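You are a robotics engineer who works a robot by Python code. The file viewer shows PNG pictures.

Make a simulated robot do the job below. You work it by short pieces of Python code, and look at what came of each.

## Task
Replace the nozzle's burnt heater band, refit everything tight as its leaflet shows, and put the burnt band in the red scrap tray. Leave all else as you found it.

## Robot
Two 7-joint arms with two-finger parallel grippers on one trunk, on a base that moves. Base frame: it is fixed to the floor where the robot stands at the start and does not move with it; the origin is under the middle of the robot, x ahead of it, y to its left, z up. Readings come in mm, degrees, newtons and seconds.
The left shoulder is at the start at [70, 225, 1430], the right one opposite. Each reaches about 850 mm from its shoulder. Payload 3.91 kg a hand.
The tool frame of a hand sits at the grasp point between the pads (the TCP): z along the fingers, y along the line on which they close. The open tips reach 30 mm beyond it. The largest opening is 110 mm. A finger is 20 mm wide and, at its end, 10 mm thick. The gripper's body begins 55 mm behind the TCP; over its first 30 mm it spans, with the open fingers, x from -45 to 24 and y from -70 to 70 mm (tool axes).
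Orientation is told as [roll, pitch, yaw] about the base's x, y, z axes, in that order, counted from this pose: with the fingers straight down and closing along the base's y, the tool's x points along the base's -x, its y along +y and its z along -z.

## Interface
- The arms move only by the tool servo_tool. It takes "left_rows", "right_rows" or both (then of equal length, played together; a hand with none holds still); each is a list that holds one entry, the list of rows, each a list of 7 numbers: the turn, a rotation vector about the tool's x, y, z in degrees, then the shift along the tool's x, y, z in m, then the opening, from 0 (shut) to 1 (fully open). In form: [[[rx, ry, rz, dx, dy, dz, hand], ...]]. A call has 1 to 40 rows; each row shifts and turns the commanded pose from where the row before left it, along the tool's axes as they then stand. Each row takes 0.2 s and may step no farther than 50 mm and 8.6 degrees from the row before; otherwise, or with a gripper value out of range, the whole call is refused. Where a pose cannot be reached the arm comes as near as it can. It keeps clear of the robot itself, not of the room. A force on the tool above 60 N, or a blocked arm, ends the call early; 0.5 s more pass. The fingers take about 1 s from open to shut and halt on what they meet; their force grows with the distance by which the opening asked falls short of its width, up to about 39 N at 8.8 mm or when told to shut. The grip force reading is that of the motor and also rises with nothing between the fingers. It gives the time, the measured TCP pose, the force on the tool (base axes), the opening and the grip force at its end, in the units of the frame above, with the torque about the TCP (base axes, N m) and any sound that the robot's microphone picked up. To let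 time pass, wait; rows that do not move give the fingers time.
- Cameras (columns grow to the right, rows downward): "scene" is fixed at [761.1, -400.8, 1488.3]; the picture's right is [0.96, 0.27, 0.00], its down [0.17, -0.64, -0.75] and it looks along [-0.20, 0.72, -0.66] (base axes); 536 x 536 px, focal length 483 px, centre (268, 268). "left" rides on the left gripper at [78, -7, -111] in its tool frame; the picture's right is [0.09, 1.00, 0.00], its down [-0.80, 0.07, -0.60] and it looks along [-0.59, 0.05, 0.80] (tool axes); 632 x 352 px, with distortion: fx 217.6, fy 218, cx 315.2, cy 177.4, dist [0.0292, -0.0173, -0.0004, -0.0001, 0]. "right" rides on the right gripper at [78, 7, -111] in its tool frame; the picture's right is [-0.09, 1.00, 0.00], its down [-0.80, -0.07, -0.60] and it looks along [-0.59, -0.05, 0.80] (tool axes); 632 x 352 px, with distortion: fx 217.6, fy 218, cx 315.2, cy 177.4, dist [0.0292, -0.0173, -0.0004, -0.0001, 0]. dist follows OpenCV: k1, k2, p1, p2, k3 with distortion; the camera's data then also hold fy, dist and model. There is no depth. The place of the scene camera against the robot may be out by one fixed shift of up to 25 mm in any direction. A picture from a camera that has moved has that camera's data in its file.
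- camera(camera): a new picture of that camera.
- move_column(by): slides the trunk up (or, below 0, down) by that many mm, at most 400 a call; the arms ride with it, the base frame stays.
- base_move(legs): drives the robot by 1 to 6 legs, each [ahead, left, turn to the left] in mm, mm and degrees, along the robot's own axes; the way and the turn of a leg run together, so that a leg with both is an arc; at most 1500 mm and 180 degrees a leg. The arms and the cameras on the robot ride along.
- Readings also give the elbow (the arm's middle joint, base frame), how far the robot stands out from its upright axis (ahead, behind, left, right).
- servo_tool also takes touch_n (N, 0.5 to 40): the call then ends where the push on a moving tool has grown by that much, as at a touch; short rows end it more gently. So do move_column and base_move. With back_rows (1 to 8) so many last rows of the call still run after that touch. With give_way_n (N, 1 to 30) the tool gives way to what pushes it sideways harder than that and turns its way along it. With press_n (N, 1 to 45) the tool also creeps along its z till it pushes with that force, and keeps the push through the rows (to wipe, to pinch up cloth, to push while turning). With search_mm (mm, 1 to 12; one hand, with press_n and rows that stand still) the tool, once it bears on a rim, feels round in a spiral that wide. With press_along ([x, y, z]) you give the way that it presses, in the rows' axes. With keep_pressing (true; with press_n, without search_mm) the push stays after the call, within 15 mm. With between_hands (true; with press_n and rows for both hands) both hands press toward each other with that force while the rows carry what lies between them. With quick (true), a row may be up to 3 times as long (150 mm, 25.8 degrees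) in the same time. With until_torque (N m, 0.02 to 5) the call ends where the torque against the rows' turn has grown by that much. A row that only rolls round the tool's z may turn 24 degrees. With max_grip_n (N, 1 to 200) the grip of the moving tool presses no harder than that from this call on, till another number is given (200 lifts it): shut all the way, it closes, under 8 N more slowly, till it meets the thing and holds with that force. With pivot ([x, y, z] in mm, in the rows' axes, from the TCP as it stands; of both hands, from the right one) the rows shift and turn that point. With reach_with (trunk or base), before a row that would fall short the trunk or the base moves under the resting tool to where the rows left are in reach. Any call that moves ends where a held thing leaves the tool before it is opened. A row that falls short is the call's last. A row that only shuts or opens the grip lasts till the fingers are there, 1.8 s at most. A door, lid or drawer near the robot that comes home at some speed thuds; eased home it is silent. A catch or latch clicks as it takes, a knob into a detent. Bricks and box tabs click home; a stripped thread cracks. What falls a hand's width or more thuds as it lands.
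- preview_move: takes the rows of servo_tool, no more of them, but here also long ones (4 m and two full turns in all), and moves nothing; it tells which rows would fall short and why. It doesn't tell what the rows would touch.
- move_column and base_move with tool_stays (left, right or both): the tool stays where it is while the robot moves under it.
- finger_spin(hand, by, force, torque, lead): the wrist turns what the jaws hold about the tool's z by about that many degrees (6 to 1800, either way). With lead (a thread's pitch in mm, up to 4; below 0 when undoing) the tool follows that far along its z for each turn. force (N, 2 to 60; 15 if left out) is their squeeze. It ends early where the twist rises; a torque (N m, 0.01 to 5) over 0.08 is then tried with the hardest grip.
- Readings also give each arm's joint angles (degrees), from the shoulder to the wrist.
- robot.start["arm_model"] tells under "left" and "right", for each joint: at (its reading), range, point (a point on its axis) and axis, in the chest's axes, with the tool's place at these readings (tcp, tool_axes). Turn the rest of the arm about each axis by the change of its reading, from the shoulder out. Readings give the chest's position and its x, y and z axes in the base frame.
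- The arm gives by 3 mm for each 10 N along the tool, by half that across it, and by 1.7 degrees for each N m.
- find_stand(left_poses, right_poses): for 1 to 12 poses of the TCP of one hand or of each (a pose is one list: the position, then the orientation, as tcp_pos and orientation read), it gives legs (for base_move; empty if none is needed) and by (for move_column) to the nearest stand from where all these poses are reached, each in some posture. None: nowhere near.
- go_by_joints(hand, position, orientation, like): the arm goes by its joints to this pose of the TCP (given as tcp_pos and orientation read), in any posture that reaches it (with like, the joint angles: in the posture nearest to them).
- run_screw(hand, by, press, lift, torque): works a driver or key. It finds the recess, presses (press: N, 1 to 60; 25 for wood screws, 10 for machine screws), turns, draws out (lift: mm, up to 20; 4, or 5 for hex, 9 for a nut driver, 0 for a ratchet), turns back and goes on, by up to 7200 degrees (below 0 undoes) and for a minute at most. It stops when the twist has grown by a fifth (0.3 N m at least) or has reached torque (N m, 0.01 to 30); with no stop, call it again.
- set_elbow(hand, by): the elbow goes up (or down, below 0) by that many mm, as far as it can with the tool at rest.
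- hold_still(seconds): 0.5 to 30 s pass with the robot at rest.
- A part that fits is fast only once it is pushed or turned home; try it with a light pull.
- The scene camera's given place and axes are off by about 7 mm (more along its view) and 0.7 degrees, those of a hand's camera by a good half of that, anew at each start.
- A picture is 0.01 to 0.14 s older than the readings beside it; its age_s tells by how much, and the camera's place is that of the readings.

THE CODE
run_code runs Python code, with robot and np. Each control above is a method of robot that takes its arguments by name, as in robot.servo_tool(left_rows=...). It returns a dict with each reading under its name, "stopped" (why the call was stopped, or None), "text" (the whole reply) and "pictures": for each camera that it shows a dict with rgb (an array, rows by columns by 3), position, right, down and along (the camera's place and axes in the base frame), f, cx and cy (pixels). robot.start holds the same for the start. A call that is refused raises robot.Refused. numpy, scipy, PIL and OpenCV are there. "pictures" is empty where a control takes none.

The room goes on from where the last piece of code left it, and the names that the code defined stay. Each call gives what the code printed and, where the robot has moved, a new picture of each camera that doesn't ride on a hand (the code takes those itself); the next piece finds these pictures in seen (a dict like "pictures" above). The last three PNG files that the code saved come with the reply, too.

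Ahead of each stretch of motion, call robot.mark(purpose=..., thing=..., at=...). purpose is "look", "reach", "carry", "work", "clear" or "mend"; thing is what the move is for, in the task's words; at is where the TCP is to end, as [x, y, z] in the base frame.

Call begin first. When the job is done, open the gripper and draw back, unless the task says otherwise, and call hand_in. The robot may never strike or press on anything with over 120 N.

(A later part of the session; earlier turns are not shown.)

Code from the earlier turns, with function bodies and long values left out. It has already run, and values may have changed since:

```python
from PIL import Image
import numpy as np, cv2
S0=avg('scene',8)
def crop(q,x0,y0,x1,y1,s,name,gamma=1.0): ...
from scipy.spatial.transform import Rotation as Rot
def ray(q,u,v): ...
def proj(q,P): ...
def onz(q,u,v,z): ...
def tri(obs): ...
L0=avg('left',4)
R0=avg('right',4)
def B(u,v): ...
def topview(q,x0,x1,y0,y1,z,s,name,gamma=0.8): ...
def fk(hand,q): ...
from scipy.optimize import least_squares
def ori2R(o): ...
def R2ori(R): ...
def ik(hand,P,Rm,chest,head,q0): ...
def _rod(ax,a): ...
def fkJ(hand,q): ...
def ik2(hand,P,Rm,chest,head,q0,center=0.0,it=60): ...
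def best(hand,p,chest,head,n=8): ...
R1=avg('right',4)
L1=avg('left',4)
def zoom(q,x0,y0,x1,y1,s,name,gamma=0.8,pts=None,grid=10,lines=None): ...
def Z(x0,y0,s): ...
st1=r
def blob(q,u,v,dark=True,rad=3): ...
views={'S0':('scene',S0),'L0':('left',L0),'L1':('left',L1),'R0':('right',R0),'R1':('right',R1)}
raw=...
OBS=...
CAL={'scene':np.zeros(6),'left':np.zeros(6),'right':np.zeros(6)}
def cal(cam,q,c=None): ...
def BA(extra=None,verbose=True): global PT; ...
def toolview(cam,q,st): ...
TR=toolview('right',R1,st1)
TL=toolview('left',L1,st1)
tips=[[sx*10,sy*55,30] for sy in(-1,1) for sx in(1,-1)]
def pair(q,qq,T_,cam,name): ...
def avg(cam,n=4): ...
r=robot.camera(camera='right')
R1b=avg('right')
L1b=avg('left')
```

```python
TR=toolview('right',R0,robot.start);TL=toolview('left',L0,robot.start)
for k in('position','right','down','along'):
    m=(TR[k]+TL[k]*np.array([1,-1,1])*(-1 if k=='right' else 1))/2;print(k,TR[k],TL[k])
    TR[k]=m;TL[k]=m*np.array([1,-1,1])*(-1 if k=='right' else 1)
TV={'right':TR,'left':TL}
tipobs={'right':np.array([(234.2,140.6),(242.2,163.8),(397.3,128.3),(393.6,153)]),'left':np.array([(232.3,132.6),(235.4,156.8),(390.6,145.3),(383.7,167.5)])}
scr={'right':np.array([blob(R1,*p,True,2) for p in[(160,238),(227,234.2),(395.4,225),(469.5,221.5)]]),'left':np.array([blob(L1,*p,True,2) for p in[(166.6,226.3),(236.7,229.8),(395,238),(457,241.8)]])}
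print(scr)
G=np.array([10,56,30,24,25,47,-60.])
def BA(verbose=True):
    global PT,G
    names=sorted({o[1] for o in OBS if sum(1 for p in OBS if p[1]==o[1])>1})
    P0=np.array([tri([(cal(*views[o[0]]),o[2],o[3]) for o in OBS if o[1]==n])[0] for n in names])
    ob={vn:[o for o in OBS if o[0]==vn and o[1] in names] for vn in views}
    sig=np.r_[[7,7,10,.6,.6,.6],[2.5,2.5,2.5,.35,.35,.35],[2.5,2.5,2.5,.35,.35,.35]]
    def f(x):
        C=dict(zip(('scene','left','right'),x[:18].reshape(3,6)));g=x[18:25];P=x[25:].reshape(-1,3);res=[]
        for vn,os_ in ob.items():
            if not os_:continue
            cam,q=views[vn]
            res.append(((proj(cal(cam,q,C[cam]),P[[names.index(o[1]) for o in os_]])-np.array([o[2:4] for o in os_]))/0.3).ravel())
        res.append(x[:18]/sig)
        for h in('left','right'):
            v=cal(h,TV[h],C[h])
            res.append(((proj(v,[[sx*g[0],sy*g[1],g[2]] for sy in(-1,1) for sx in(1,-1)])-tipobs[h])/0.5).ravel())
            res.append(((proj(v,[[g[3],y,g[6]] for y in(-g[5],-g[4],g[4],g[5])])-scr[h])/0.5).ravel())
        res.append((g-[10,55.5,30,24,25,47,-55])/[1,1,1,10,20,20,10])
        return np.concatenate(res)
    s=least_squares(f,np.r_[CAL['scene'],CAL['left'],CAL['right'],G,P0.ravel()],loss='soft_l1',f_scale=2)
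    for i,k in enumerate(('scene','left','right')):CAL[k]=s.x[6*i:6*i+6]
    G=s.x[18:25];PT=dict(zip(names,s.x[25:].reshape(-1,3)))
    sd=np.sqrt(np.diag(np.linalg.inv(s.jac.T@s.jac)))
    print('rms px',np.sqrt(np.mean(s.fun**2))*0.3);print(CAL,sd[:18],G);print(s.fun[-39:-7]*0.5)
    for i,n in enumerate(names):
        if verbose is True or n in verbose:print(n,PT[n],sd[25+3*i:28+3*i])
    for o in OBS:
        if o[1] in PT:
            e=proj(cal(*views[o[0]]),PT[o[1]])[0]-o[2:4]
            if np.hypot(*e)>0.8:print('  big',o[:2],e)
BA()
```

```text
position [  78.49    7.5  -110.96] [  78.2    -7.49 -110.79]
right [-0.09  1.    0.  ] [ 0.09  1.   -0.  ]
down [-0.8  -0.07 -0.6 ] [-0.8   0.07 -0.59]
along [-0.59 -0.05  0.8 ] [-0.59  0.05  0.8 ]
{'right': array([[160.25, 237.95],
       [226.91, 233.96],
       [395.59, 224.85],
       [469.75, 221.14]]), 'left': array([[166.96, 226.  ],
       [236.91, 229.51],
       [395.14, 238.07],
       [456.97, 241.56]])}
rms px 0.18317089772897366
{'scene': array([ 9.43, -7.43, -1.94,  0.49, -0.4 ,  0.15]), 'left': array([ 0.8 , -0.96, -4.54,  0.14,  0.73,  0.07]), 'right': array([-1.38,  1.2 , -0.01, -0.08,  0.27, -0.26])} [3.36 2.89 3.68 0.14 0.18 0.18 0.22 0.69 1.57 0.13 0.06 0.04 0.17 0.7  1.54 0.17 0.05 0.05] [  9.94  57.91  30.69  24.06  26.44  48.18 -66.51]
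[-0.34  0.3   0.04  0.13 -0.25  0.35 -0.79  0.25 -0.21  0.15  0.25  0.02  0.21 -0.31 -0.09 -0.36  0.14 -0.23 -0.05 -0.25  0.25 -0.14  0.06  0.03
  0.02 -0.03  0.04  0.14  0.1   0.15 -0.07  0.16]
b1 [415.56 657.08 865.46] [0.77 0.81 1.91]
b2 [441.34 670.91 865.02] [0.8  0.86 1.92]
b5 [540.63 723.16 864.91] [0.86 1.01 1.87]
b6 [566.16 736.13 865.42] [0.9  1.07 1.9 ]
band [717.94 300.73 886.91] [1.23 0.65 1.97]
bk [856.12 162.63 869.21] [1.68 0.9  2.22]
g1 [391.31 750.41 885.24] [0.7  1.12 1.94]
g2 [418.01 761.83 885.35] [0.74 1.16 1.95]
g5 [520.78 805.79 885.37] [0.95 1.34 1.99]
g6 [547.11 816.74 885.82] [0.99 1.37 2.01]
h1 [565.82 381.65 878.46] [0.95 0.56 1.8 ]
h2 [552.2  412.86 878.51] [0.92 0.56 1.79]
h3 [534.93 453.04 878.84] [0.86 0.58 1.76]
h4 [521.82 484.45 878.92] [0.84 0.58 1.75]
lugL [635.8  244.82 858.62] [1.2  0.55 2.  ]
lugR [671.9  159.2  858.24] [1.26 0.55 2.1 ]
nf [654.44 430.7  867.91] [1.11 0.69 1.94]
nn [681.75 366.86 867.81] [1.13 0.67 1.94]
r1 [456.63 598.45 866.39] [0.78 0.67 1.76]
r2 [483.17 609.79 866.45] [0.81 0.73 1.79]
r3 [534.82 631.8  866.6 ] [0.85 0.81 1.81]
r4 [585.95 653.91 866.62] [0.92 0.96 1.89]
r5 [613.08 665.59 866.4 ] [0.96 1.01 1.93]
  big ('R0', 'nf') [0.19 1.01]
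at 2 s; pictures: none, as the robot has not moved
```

```python
cS=cal('scene',S0);cR1=cal('right',R1);cL1=cal('left',L1)
zr=Z(220,95,7);zs=Z(255,220,9);zl=Z(0,55,7)
def fitcirc(obs,x0,fix=None):
    def f(x):
        r=[np.hypot(*(onz(q,u,v,x[2])[:2]-x[:2]))-x[3] for q,pts in obs for u,v in pts]
        if fix is not None:r+=list((x[:2]-fix)*3)
        return r
    s=least_squares(f,x0);return s.x,np.round(s.fun,1)
def circ(c,z,r,n=60):
    a=np.linspace(0,2*np.pi,n,endpoint=False);return np.stack([c[0]+r*np.cos(a),c[1]+r*np.sin(a),np.full(n,z)],1)
print('cone base',fitcirc([(cR1,[zr(*p) for p in[(430,423),(541,500),(343,490),(375,562),(505,565)]]),(cS,[zs(*p) for p in[(313,540),(495,548),(402,603)]])],[654,202,950,16]))
print('cover top',fitcirc([(cR1,[zr(*p) for p in[(325,420),(450,316),(590,440),(560,510),(365,348),(540,352)]]),(cS,[zs(*p) for p in[(267,630),(526,630),(396,727)]]),(cL1,[zl(*p) for p in[(124,450),(80,492),(60,335)]])],[654,202,930,24]))
print('apex',tri([(cR1,*zr(432,583)),(cS,*zs(410,455))]))
print('band top',fitcirc([(cR1,[zr(*p) for p in[(722,697),(881,685),(797,753),(795,625)]]),(cS,[zs(*p) for p in[(699,494),(885,497),(790,431),(790,560)]]),(cL1,[zl(*p) for p in[(558,690),(729,755),(690,785),(610,652)]])],[718,300,886,18]))
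print('band in',fitcirc([(cR1,[zr(*p) for p in[(741,695),(861,688),(800,738),(800,648)]]),(cS,[zs(*p) for p in[(719,492),(865,495),(792,444),(792,540)]])],[718,300,886,14]))
print('pinR',tri([(cR1,*zr(388,177)),(cS,*zs(220,845))]),'pinL',tri([(cR1,*zr(516,172)),(cS,*zs(203,748)),(cL1,*zl(143,153))]))
print('green corner',tri([(cR1,*zr(287,112)),(cS,*zs(182,975))]),tri([(cR1,*zr(622,92)),(cS,*zs(133,730))]))
print('term screws',tri([(cR1,*zr(432,198)),(cS,*zs(224,785)),(cL1,*zl(43,173))]),tri([(cR1,*zr(472,192)),(cL1,*zl(74,173))]))
print('new screws',tri([(cR1,*zr(838,545)),(cS,*zs(630,535)),(cL1,*zl(678,588))]),tri([(cR1,*zr(864,553)),(cS,*zs(638,515)),(cL1,*zl(709,597))]))
```

```text
cone base (array([654.23, 201.88, 944.9 ,  17.3 ]), array([ 0.1,  0.7,  0.1,  0.5, -0.8, -0.4,  0.1, -0.2]))
cover top (array([654.13, 202.18, 920.53,  24.98]), array([ 0.1,  0.4,  0.3,  0.3, -0.6, -0.4,  0.2, -0.3,  0.4,  0. , -0.2, -0.2]))
apex (array([654.8, 203. , 965.8]), [0.2, 0.2])
band top (array([718.12, 301.01, 886.57,  19.93]), array([-0.4, -0.3,  1.4,  0.1, -0.1, -0.8,  0.5,  0.8, -0.9, -0.7, -0. ,  0.5]))
band in (array([718.18, 300.65, 887.91,  14.94]), array([-0.6, -0. ,  0.1, -1. ,  0.8, -0.1,  0. ,  0.7]))
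pinR (array([625.8, 176.3, 880.5]), [0.1, 0.1]) pinL (array([615.9, 200.6, 880.4]), [0.8, 0.7, 0.8])
green corner (array([624.6, 153.3, 867.4]), [0.2, 0.2]) (array([598.1, 215.5, 867.8]), [0.7, 0.7])
term screws (array([624.2, 185.7, 887.7]), [0.4, 0.1, 0.4]) (array([620.6, 192.9, 887.8]), [0.6, 0.6])
new screws (array([685.4, 298.4, 870.1]), [0.4, 0.7, 0.4]) (array([685.5, 305.2, 869.8]), [0.6, 0.4, 0.3])
at 2 s; pictures: none, as the robot has not moved
```

```python
from scipy.spatial.transform import Slerp
def pose_from_cam():
    q=robot.camera(camera='right')['pictures']['right']
    def M(v):
        u,_,vt=np.linalg.svd(np.stack([v['right'],v['down'],v['along']],1));return u@vt
    Rm=M(q)@M(TR).T
    return q['position']-Rm@TR['position'],Rm
last=None
def brief(r):
    global last;last=r
    print('t',r.get('t'),'pos',r['right_tcp_pos'],'ori',r['right_orientation'],'F',r['right_wrist_force'],'M',r['right_moment'],'w',r['right_grip_width'],'gf',r['right_grip_force'],'q',r['right_joint angles'],'stopped',r['stopped'])
    known=('t:','left_','right_tcp','right_ori','right_wrist_force:','right_moment','right_grip','right_joint','right_elbow','trunk travel','robot x','stands out','chest')
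    for l in r['text'].split('\n'):
        if not l.startswith(known):print('   >',l)
def torows(p,Rm,seq):
    rows=[]
    for P,Rn,g in seq:
        d=Rm.T@(np.array(P)-p)/1000;rv=Rot.from_matrix(Rm.T@Rn).as_rotvec(degrees=True)
        rows.append([float(x) for x in (*rv,*d,min(1,max(0,g/110)))]);p=np.array(P,float);Rm=Rn
    return rows
def plan(p,Rm,g0,wps,v=35,w=7.5,blend=20,ease=True):
    # wps: (pos, yaw or R, opening mm); corners rounded by blend mm; v mm per row
    Ps=[np.array(p,float)]+[np.array(x[0],float) for x in wps]
    Rs=[Rm]+[ori2R([0,0,x[1]]) if np.isscalar(x[1]) else x[1] for x in wps];gs=[g0]+[x[2] for x in wps]
    L=[max(np.linalg.norm(Ps[i+1]-Ps[i]),np.degrees(Rot.from_matrix(Rs[i].T@Rs[i+1]).magnitude())*v/w,1e-3) for i in range(len(wps))]
    s=np.r_[0,np.cumsum(L)];sl=Slerp(s,Rot.from_matrix(np.array(Rs)));Ps=np.array(Ps)
    lin=lambda x:np.stack([np.interp(x,s,Ps[:,k]) for k in range(3)],-1)
    n=max(1,int(np.ceil(s[-1]/v))+(2 if ease else 0))
    wt=np.ones(n)
    if ease and n>=3:
        wt[0]=.5;wt[-1]=.25;wt[-2]=.65 if n>3 else .8
    ss=np.cumsum(wt)/wt.sum()*s[-1];ss[-1]=s[-1];seq=[]
    for x in ss:
        b=min(blend,x,s[-1]-x)
        P=lin(np.linspace(x-b,x+b,21)).mean(0)
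        seq.append((P,sl(min(x,s[-1])).as_matrix(),float(np.interp(x,s,gs))))
    return seq
CMD={}
def go(wps,v=35,blend=20,w=7.5,ease=True,tail=0,dry=False,**kw):
    seq=plan(CMD['p'],CMD['R'],CMD['g'],wps,v,w,blend,ease);seq+=[seq[-1]]*tail
    rows=torows(CMD['p'],CMD['R'],seq)
    if dry:
        print(len(rows),robot.preview_move(right_rows=[rows])['text']);return seq
    r=robot.servo_tool(right_rows=[rows],**kw);brief(r)
    CMD.update(p=seq[-1][0],R=seq[-1][1],g=seq[-1][2])
    if r['stopped']:sync(r)
    return r
def sync(r=None,g=None):
    r=r or last
    CMD.update(p=np.array(r['right_tcp_pos']),R=ori2R(r['right_orientation']))
    if g is not None:CMD['g']=g
p,Rm=pose_from_cam();print(p,R2ori(Rm));CMD.update(p=p,R=Rm,g=110)
AX=np.array([654.1,202.1]);YW=22.5
go([([*AX,1005],YW,60)],dry=True)
robot.mark(purpose="reach",thing="nozzle cap",at=[654,202,954])
go([([*AX,1005],YW,60)])
R2=avg('right');S2=avg('scene')
zoom(R2,200,20,440,215,6,'a.png')
```

```text
[ 570.79  216.72 1059.4 ] [-0.01  0.02 23.56]
5 every row is in reach
t 3.1 pos [584.0, 214.1, 1050.8] ori [-0.3, 0.2, 23.6] F [0.3, 0.2, -0.6] M [0.0, -0.03, 0.02] w 73.1 gf 0.1 q [-2.8, 1.3, -27.2, 114.4, -0.7, -111.5, 27.9] stopped stopped in row 3 (right hand): the arm was blocked (arm near the robot's body); the commanded pose is now the measured one
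   > right joints allow a turn about the tool's z of: [170.0, 0.0]
   > stops so far: 1
   > stopped in row 3 (right hand): the arm was blocked (arm near the robot's body); the commanded pose is now the measured one
at 3 s; pictures: scene, a.png
```

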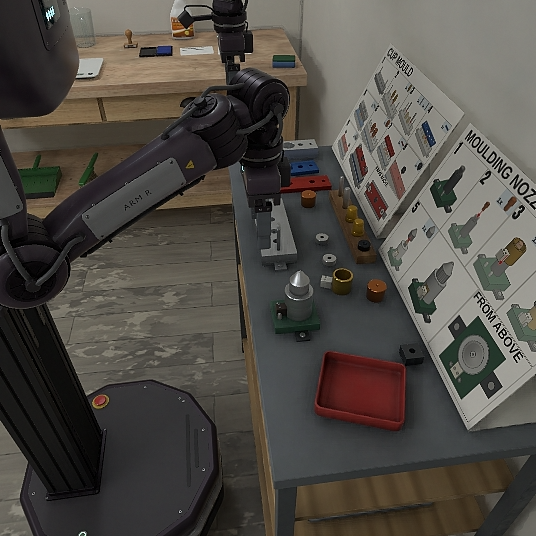

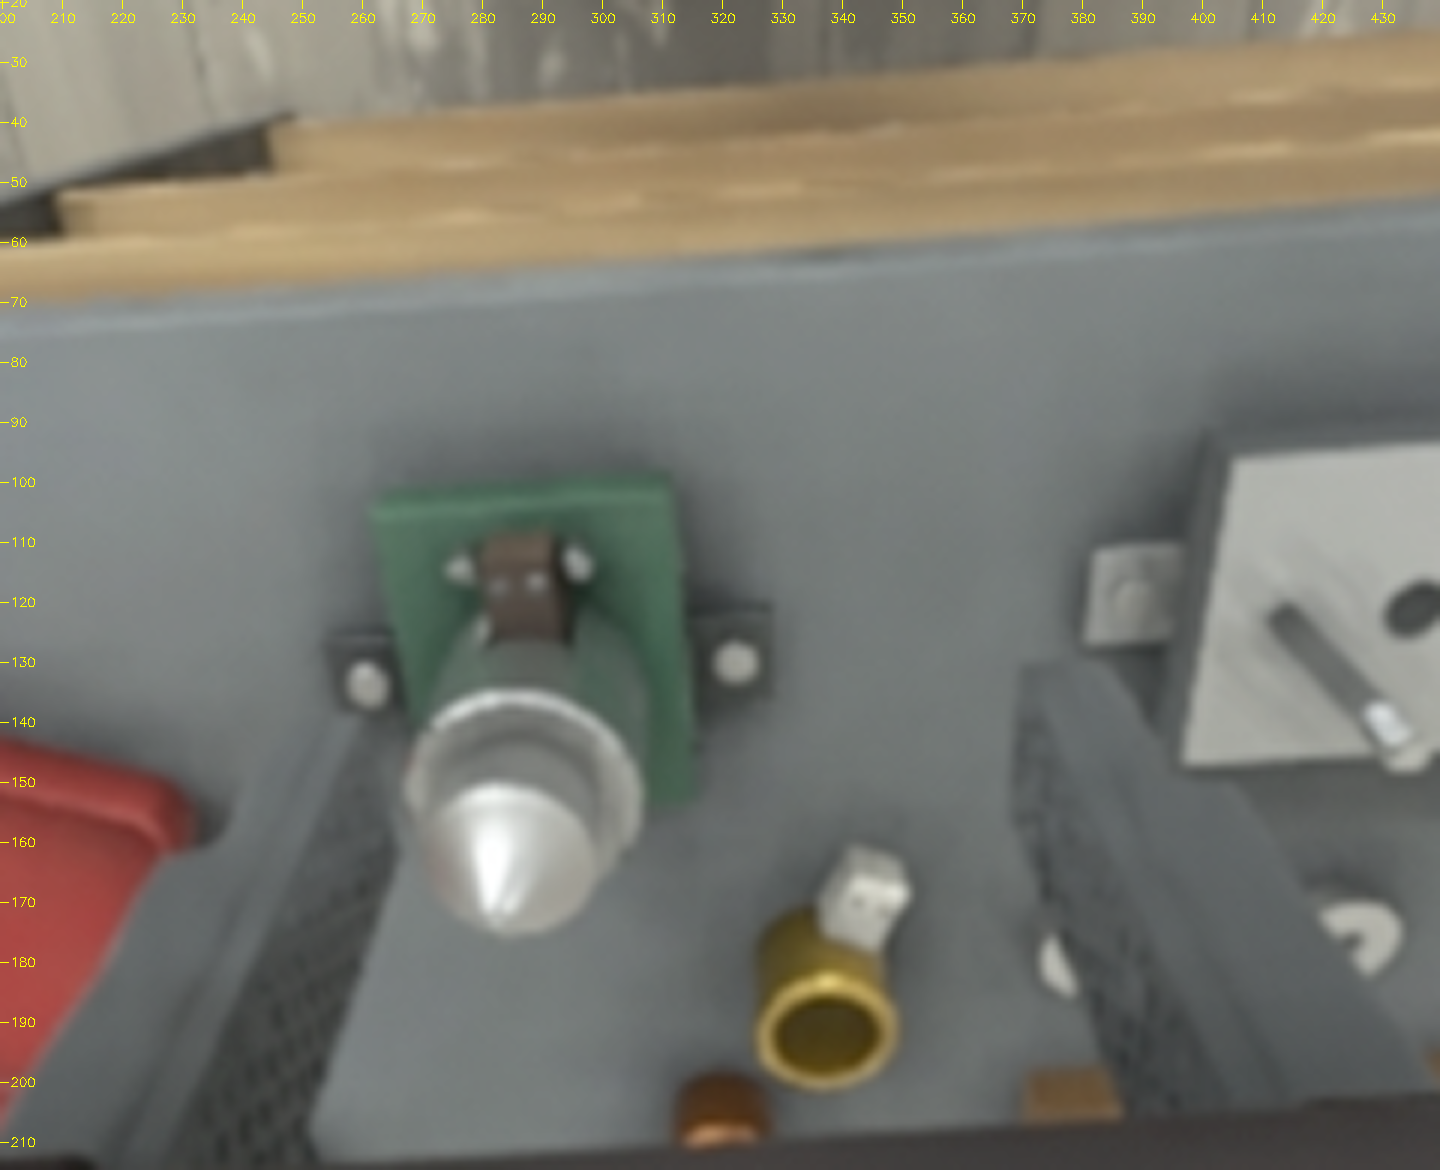

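```python
print(last['text'])
CH=np.array(last['chest position']);HD=23.6
def ikq(p,yaw,q0=None):
    return ik2('right',p,ori2R([0,0,yaw]),CH,HD,last['right_joint angles'] if q0 is None else q0)
for z in (1020,1005,954,910):print(z,ikq([*AX,z],0))
sync(last,73)
go([([600,212,1041],15,70),([*AX,1005],-5,60)],dry=True)
```

```text
t: 3.1
left_tcp_pos: [413.8, 593.5, 1118.4]
left_orientation: [-0.2, 0.0, 23.5]
left_wrist_force: [-0.3, 0.0, 0.1]
left_moment: [-0.03, -0.02, -0.05]
left_grip_width: 110.4
left_grip_force: 0.0
left_joint angles: [-35.6, 120.5, 12.1, 121.7, -54.4, 7.4, 136.9]
left_elbow: [180.4, 633.7, 1545.5]
right_tcp_pos: [584.0, 214.1, 1050.8]
right_orientation: [-0.3, 0.2, 23.6]
right_wrist_force: [0.3, 0.2, -0.6]
right_moment: [0.0, -0.03, 0.02]
right_grip_width: 73.1
right_grip_force: 0.1
right_joint angles: [-2.8, 1.3, -27.2, 114.4, -0.7, -111.5, 27.9]
right_elbow: [363.8, -53.5, 1130.6]
right joints allow a turn about the tool's z of: [170.0, 0.0]
trunk travel left (down, up): [-925.0, 15.0]
robot x, y, heading: [211.4, 120.0, 24.1]
stands out: [430.0, 265.0, 565.0, 290.0]
chest position: [211.8, 124.7, 1430.6]
chest axes: [[0.9164, 0.4002, -0.0024], [-0.4002, 0.9164, -0.0016], [0.0016, 0.0024, 1.0]]
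stops so far: 1
stopped in row 3 (right hand): the arm was blocked (arm near the robot's body); the commanded pose is now the measured one
1020 (array([   4.,    1.,  -20.,  102.,    6., -106.,   38.]), 0.0, 9, array([ 104., -222., 1132.]))
1005 (array([   3.,    0.,  -20.,  100.,    6., -103.,   38.]), 0.0, 12, array([ 101., -222., 1132.]))
954 (array([  2.,   0., -20.,  93.,   6., -95.,  37.]), 0.0, 20, array([  95., -220., 1131.]))
910 (array([  2.,  -1., -19.,  86.,   6., -88.,  36.]), 0.0, 22, array([  95., -216., 1132.]))
6 every row is in reach
at 3 s; pictures: scene
```

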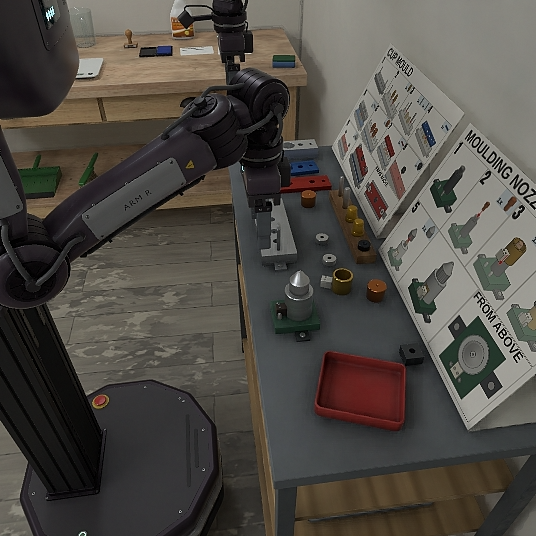

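```python
for a in (8,-8):
    print(a,robot.preview_move(right_rows=[[[0,0,a,0,0,0,0.66]]*4])['text'])
for yw in (22.5,0):
  for z in (1030,1005):
    rows=torows(CMD['p'],CMD['R'],[(np.array([*AX,z]),ori2R([0,0,yw]),70)]);print(yw,z,robot.preview_move(right_rows=[rows])['text'])
```

```text
8 every row is in reach
-8 right hand would fall short: row 1, 2, 3, 4 (row 1: the arm would meet the robot's body; short by 0.0 mm and 8.0 degrees; another posture of the arm reaches the last pose; with reach_with the robot looks for a place from which the rows are in reach)
22.5 1030 every row is in reach
22.5 1005 every row is in reach
0 1030 every row is in reach
0 1005 every row is in reach
at 3 s; pictures: scene
```

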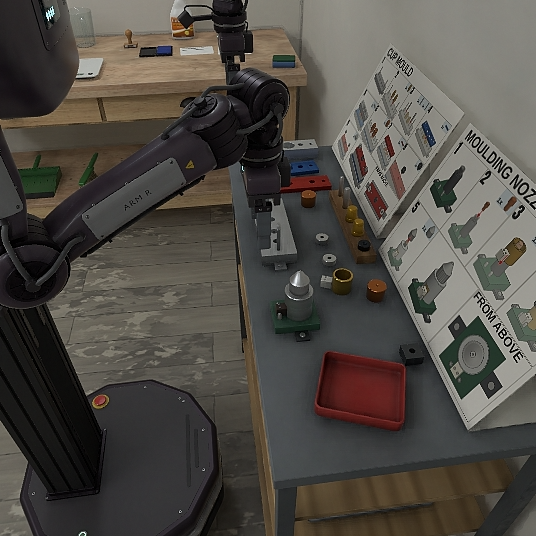

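```python
robot.mark(purpose="reach",thing="nozzle cap",at=[654,202,954])
wp=[([595,212,1045],8,72),([*AX,1005],-67.5,60)]
go(wp,dry=True,w=8)
go(wp,w=8)
R3=avg('right');S3=avg('scene')
crop(R3,0,0,632,352,2,'right.png')
zoom(R3,200,20,440,215,6,'a.png')
```

```text
14 every row is in reach
t 6.8 pos [654.0, 201.7, 1006.6] ori [-0.2, 0.1, -67.3] F [0.5, 0.4, -0.4] M [-0.01, -0.02, -0.01] w 61.2 gf 0.0 q [5.9, 5.5, -29.1, 100.4, 31.6, -104.8, 88.9] stopped None
   > right joints allow a turn about the tool's z of: [110.0, -90.0]
   > stops so far: 1
at 7 s; pictures: scene, right.png, a.png
```

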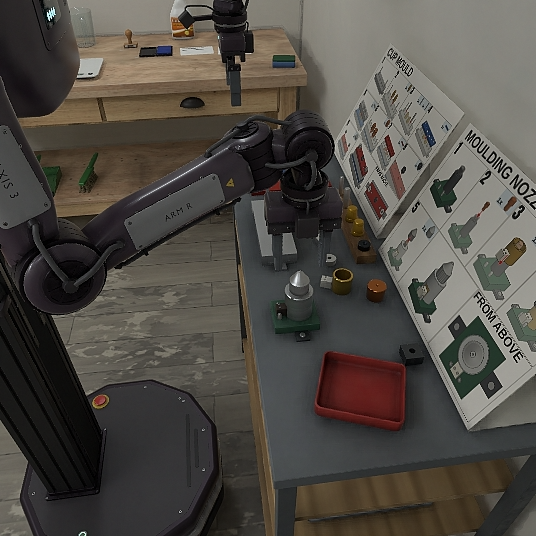

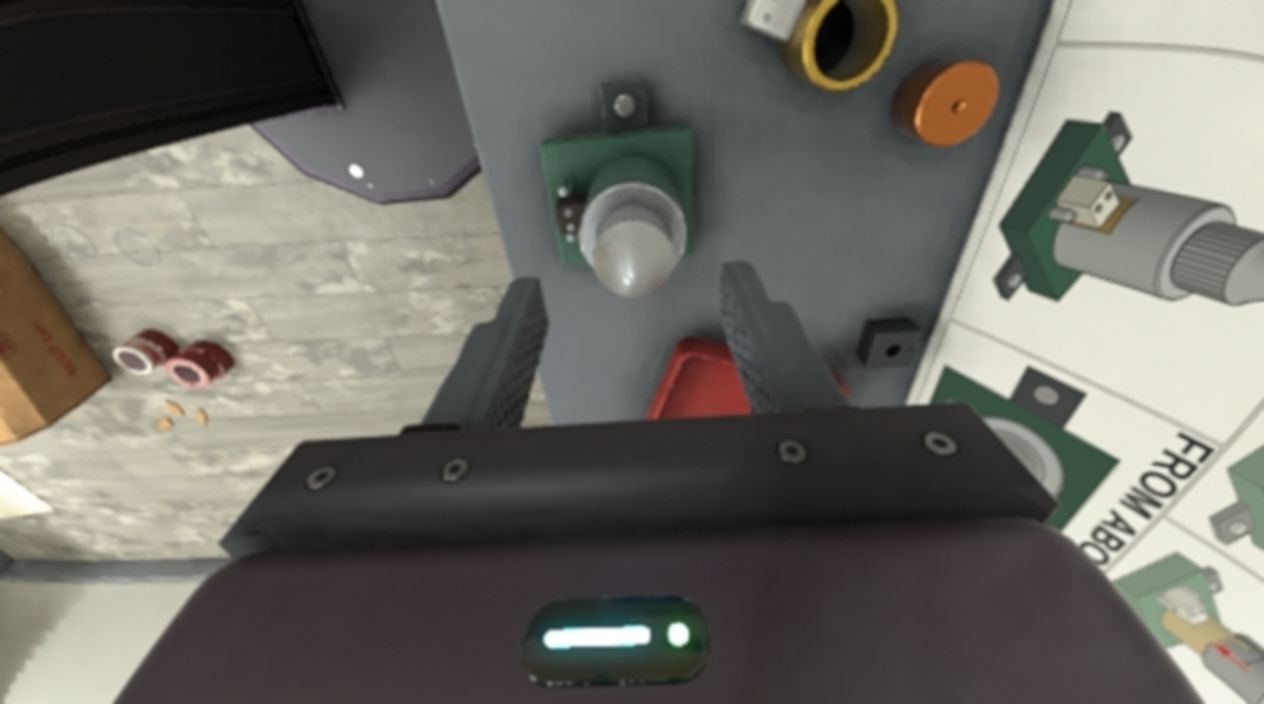

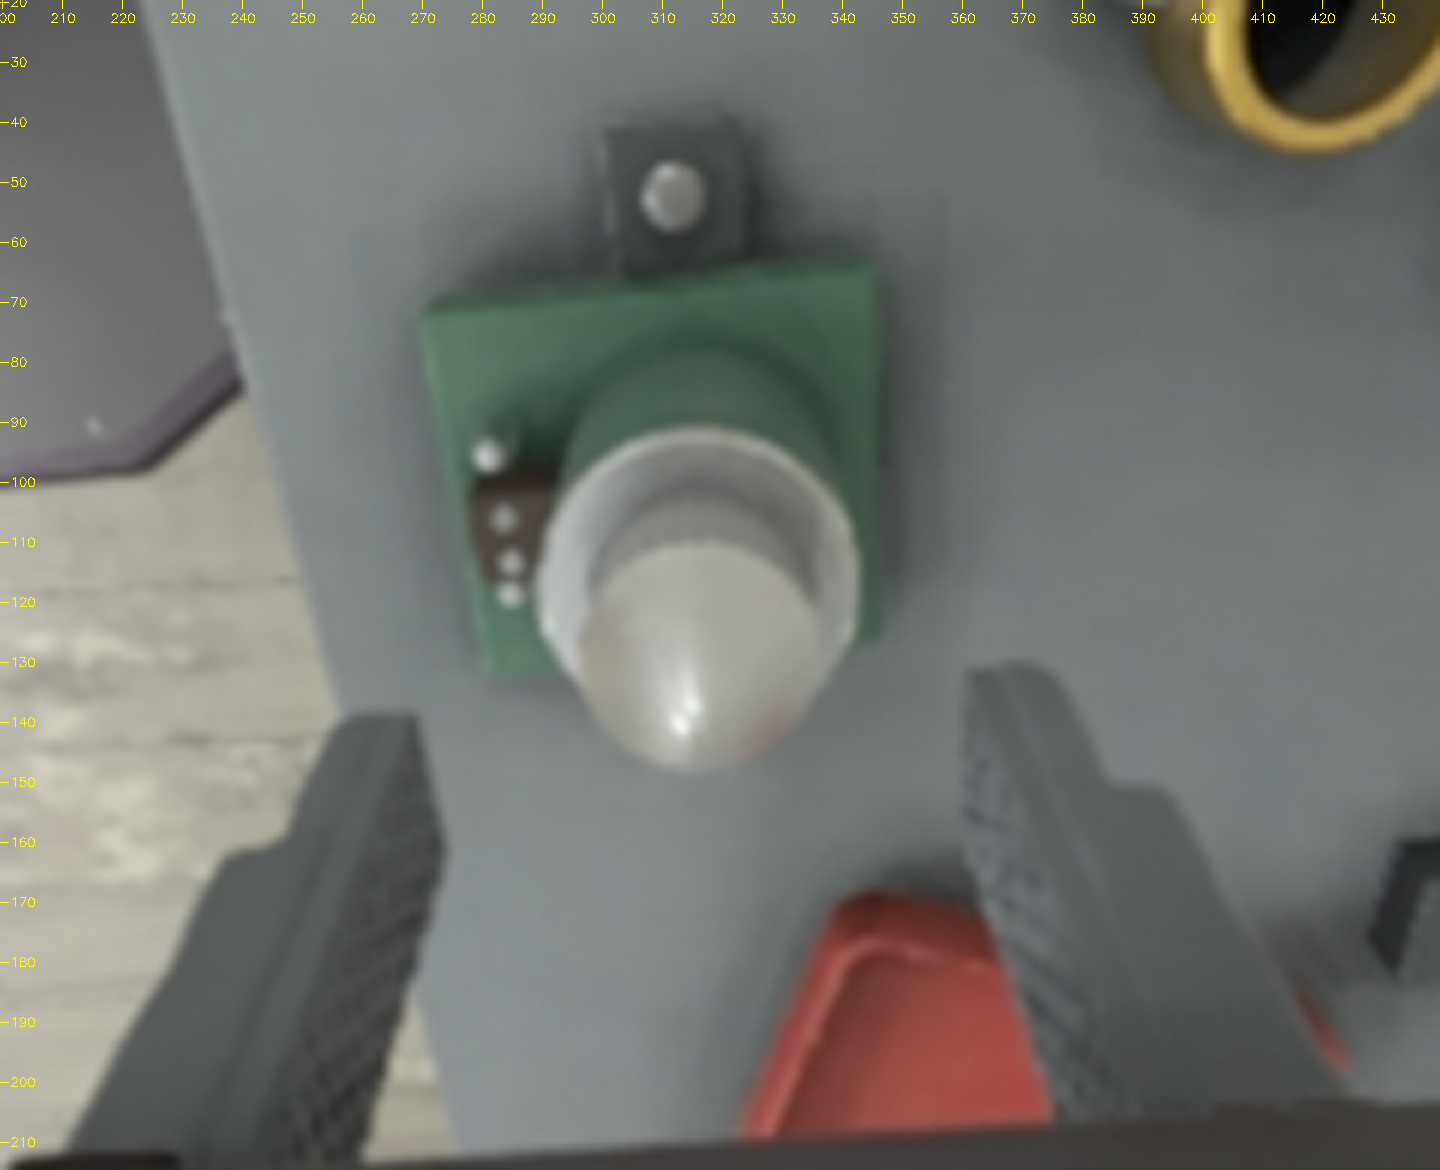

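```python
views['R2']=('right',R2);views['R3']=('right',R3)
z3=Z(200,20,6)
OBS+=[('R3','lugL',*z3(674,197)),('R3','pinL',*z3(487,455)),('R3','pinR',*z3(511,595)),('R3','tL',*z3(503,518)),('R3','tR',*z3(511,562)),('R3','bk',*blob(R3,446.3,175.3,True,2)),
('R3','gFL',*z3(421,315)),('R3','gFR',*z3(485,676)),
('R2','lugL',*z3(736,663)),('R2','lugR',*z3(367,685)),('R2','pinR',*z3(459,570)),('R2','pinL',*z3(578,565)),('R2','tR',*z3(499,585)),('R2','tL',*z3(537,581)),('R2','band',*z3(827,1031)),
('R1','pinR',*zr(388,177)),('S0','pinR',*zs(220,845)),('R1','pinL',*zr(516,172)),('S0','pinL',*zs(203,748)),('L1','pinL',*zl(143,153)),
('R1','tR',*zr(432,198)),('S0','tR',*zs(224,785)),('L1','tR',*zl(43,173)),('R1','tL',*zr(472,192)),('L1','tL',*zl(74,173)),
('R1','gFR',*zr(287,112)),('S0','gFR',*zs(182,975)),('R1','gFL',*zr(622,92)),('S0','gFL',*zs(133,730)),
('R1','nR',*zr(838,545)),('S0','nR',*zs(630,535)),('L1','nR',*zl(678,588)),('R1','nL',*zr(864,553)),('S0','nL',*zs(638,515)),('L1','nL',*zl(709,597)),('R2','nR',*z3(857,902)),('R2','nL',*z3(882,910))]
BA(['lugL','lugR','pinL','pinR','tL','tR','band','nR','nL','gFL','gFR','bk'])
cS=cal('scene',S0);cR1=cal('right',R1);cL1=cal('left',L1);cR3=cal('right',R3);cR2=cal('right',R2)
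print('cone base',fitcirc([(cR1,[zr(*p) for p in[(430,423),(541,500),(343,490),(375,562),(505,565)]]),(cS,[zs(*p) for p in[(313,540),(495,548),(402,603)]]),(cR3,[z3(*p) for p in[(578,655),(700,541),(824,650),(700,772),(612,572),(790,575)]])],[654,202,950,16]))
print('cover top',fitcirc([(cR1,[zr(*p) for p in[(325,420),(450,316),(590,440),(560,510),(365,348),(540,352)]]),(cS,[zs(*p) for p in[(267,630),(526,630),(396,727)]]),(cR3,[z3(*p) for p in[(536,590),(700,425),(861,575),(580,476),(820,476)]])],[654,202,930,24]))
zoom(R3,360,0,632,352,4,'a.png')
zoom(R3,200,20,440,215,6,'b.png',lines=[proj(cR3,circ(AX,945,17)),proj(cR3,circ(AX,920.5,25)),proj(cR3,circ(AX,868,25))])
```

```text
rms px 0.22057350130003597
{'scene': array([ 9.  , -8.92, -2.08,  0.46, -0.41,  0.16]), 'left': array([ 0.61, -0.83, -5.02,  0.17,  0.74,  0.09]), 'right': array([-1.25,  1.56, -0.13,  0.05,  0.34, -0.21])} [2.49 1.96 2.7  0.1  0.15 0.16 0.18 0.66 1.02 0.11 0.04 0.03 0.16 0.66 0.99 0.13 0.04 0.04] [  9.94  58.07  30.72  22.17  27.35  49.83 -65.22]
[-0.08  0.37  0.28  0.14 -0.1   0.35 -0.63  0.2  -0.08  0.2   0.25  0.03 -0.07 -0.38 -0.48 -0.46 -0.48 -0.18 -0.64 -0.18 -0.17 -0.22 -0.31 -0.03
 -0.3   0.19 -0.1   0.27  0.21  0.05  0.04 -0.02]
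band [716.98 300.83 887.6 ] [0.43 0.32 1.39]
bk [855.54 162.7  870.33] [0.72 0.5  1.53]
gFL [597.8  216.01 868.39] [0.27 0.26 1.35]
gFR [623.45 153.65 868.55] [0.31 0.32 1.37]
lugL [634.79 245.32 859.77] [0.27 0.25 1.34]
lugR [671.18 159.66 858.98] [0.43 0.34 1.46]
nL [684.71 305.24 870.76] [0.41 0.33 1.37]
nR [684.65 298.32 870.83] [0.42 0.35 1.37]
pinL [615.17 200.74 881.36] [0.28 0.25 1.3 ]
pinR [624.92 176.75 881.36] [0.28 0.29 1.34]
tL [619.97 193.12 888.3 ] [0.25 0.25 1.28]
tR [623.32 185.94 888.43] [0.23 0.24 1.25]
  big ('R0', 'nf') [0.16 1.08]
  big ('R2', 'pinR') [ 0.61 -0.59]
  big ('R2', 'pinL') [ 0.31 -0.76]
cone base (array([653.33, 202.48, 945.41,  17.34]), array([ 0. ,  0.4,  0.2,  0.5, -1.1, -0.6,  0.1, -0.4, -0. ,  0.1,  0. , -0.1,  0.5,  0.2]))
cover top (array([653.2 , 202.76, 921.11,  25.09]), array([ 0.2,  0.2, -0.1, -0.1, -0.6, -0.8, -0.1, -0.3,  0.2,  0.4,  0.3, -0. ,  0.3,  0.3]))
at 7 s; pictures: a.png, b.png
```

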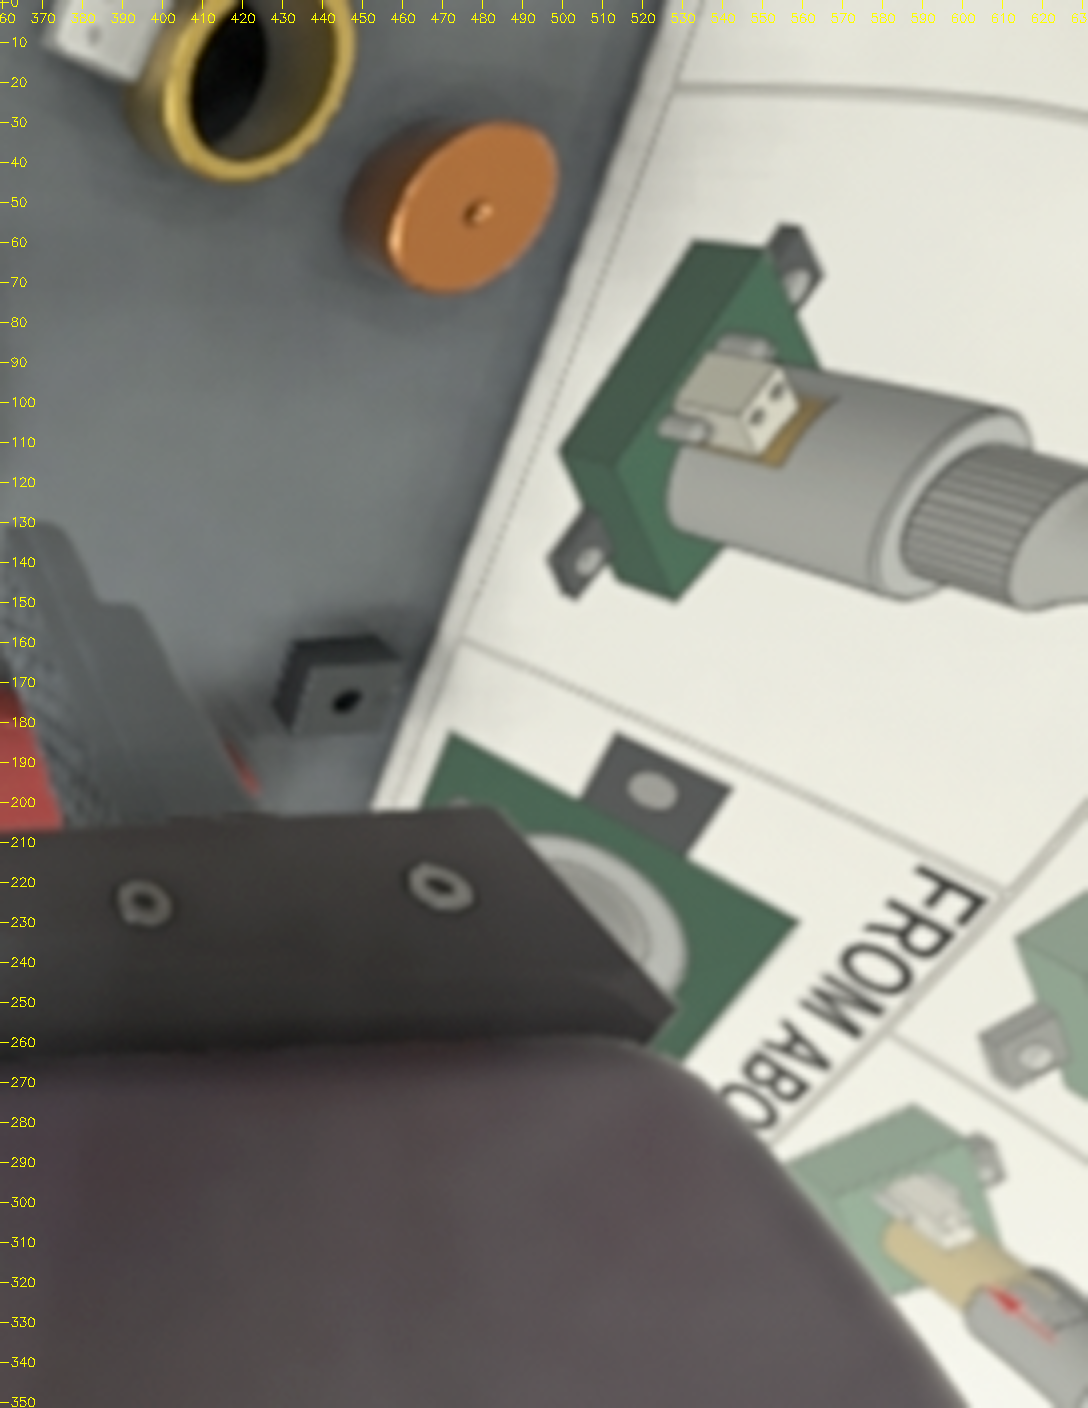

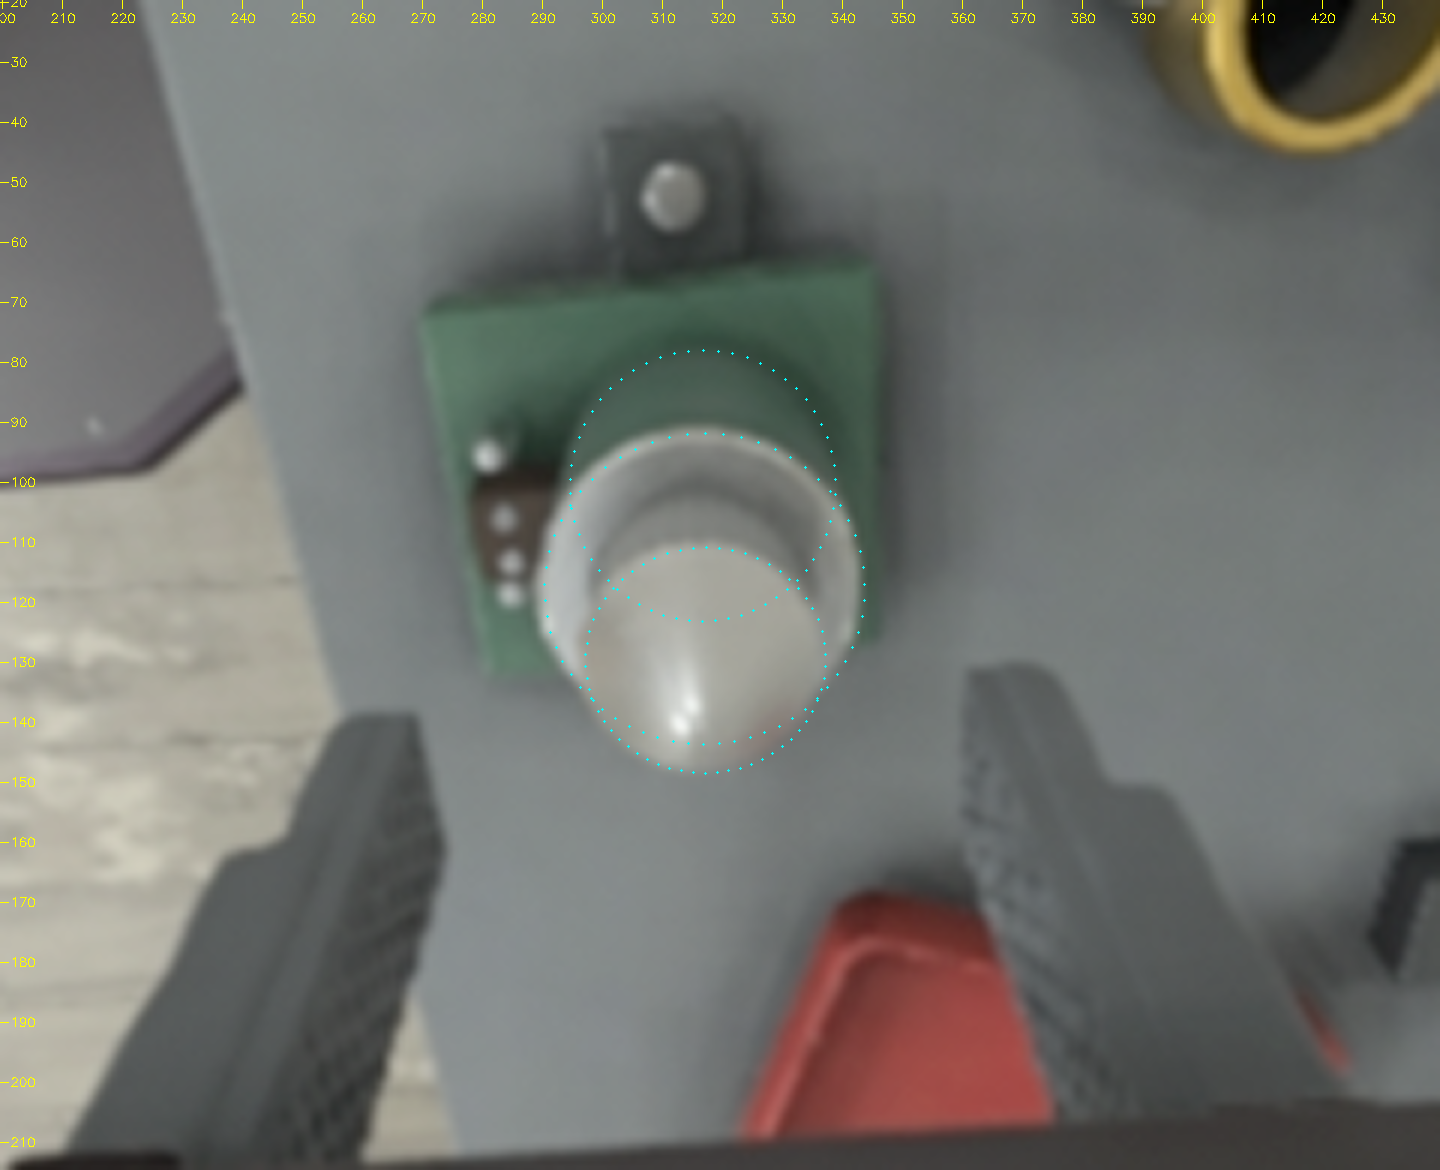

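```python
AX=np.array([653.2,202.6])
print(pose_from_cam()[0],CMD['p'])
robot.mark(purpose="reach",thing="nozzle cap",at=[653,203,955])
go([([*AX,985],-67.5,56),([*AX,954.5],-67.5,48)],v=18,blend=5,tail=1)
R4=avg('right')
print(pose_from_cam()[0])
def grip(g,n=1,**kw):
    r=robot.servo_tool(right_rows=[[[0,0,0,0,0,0,g/110]]*n],**kw);CMD['g']=g;brief(r);return r
grip(0)
R5=avg('right')
zoom(R4,220,60,420,215,6,'a.png');zoom(R5,220,60,420,215,6,'b.png')
```

```text
[ 652.33  202.2  1005.72] [ 654.1  202.1 1005. ]
t 8.2 pos [653.2, 203.2, 954.7] ori [0.1, 0.2, -67.3] F [0.2, 0.1, 0.3] M [0.0, 0.01, -0.01] w 48.1 gf 0.0 q [3.0, 1.7, -26.2, 93.4, 31.5, -95.9, 85.8] stopped None
   > right joints allow a turn about the tool's z of: [120.0, -230.0]
   > stops so far: 1
[651.62 203.53 956.17]
t 9.2 pos [654.5, 204.2, 955.5] ori [0.1, 0.1, -67.3] F [5.4, 1.2, 0.1] M [0.11, 0.16, 0.08] w 33.3 gf 38.8 q [3.1, 1.9, -26.4, 93.6, 31.5, -96.0, 85.9] stopped None
   > right_mean force: [2.11, 0.58, 0.42]
   > right joints allow a turn about the tool's z of: [120.0, -230.0]
   > stops so far: 1
at 9 s; pictures: scene, a.png, b.png
```

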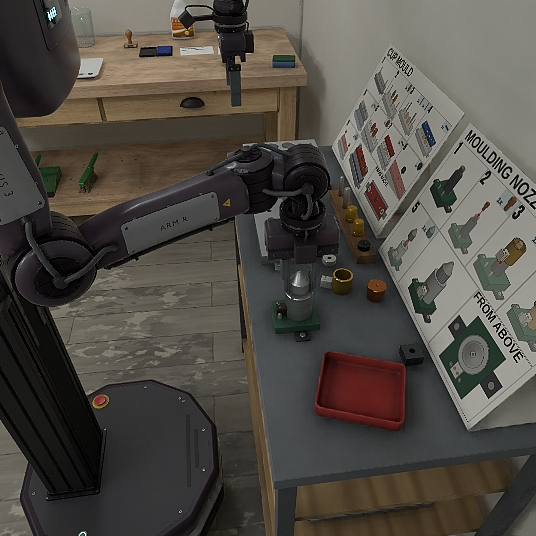

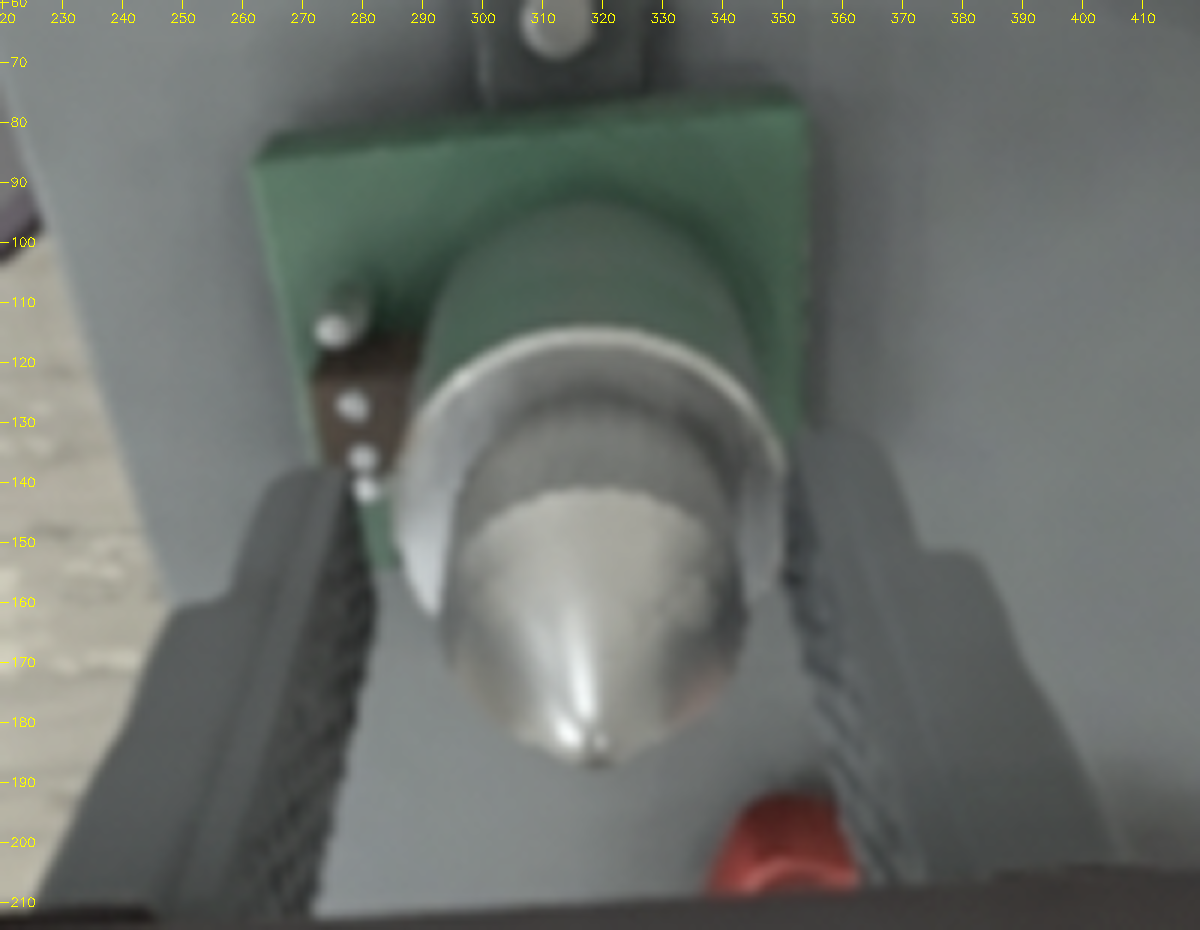

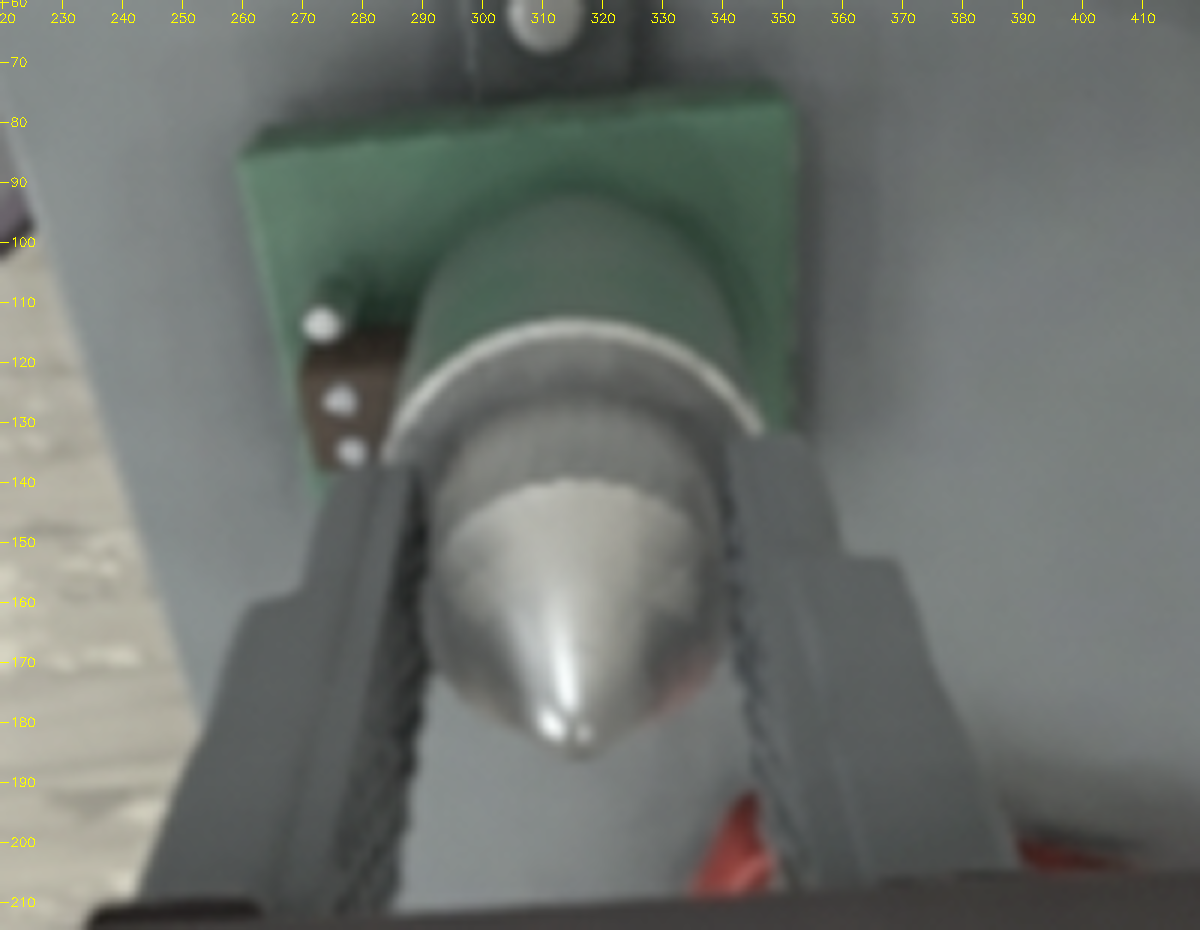

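```python
p,Rm=pose_from_cam();print(p,R2ori(Rm))
r=robot.hold_still(seconds=0.5);brief(r)
p,Rm=pose_from_cam();print(p,R2ori(Rm))
```

```text
[652.7  203.67 955.52] [  0.26   0.2  -67.32]
t 9.7 pos [654.5, 204.2, 955.5] ori [0.2, 0.1, -67.3] F [3.7, 2.2, 0.1] M [-0.17, -0.13, -0.06] w 33.3 gf 38.4 q [3.1, 1.9, -26.5, 93.6, 31.5, -96.0, 85.9] stopped None
   > right_mean force: [4.03, 1.51, 0.31]
   > stops so far: 1
[652.76 203.72 955.57] [  0.29   0.16 -67.34]
at 10 s; pictures: scene
```

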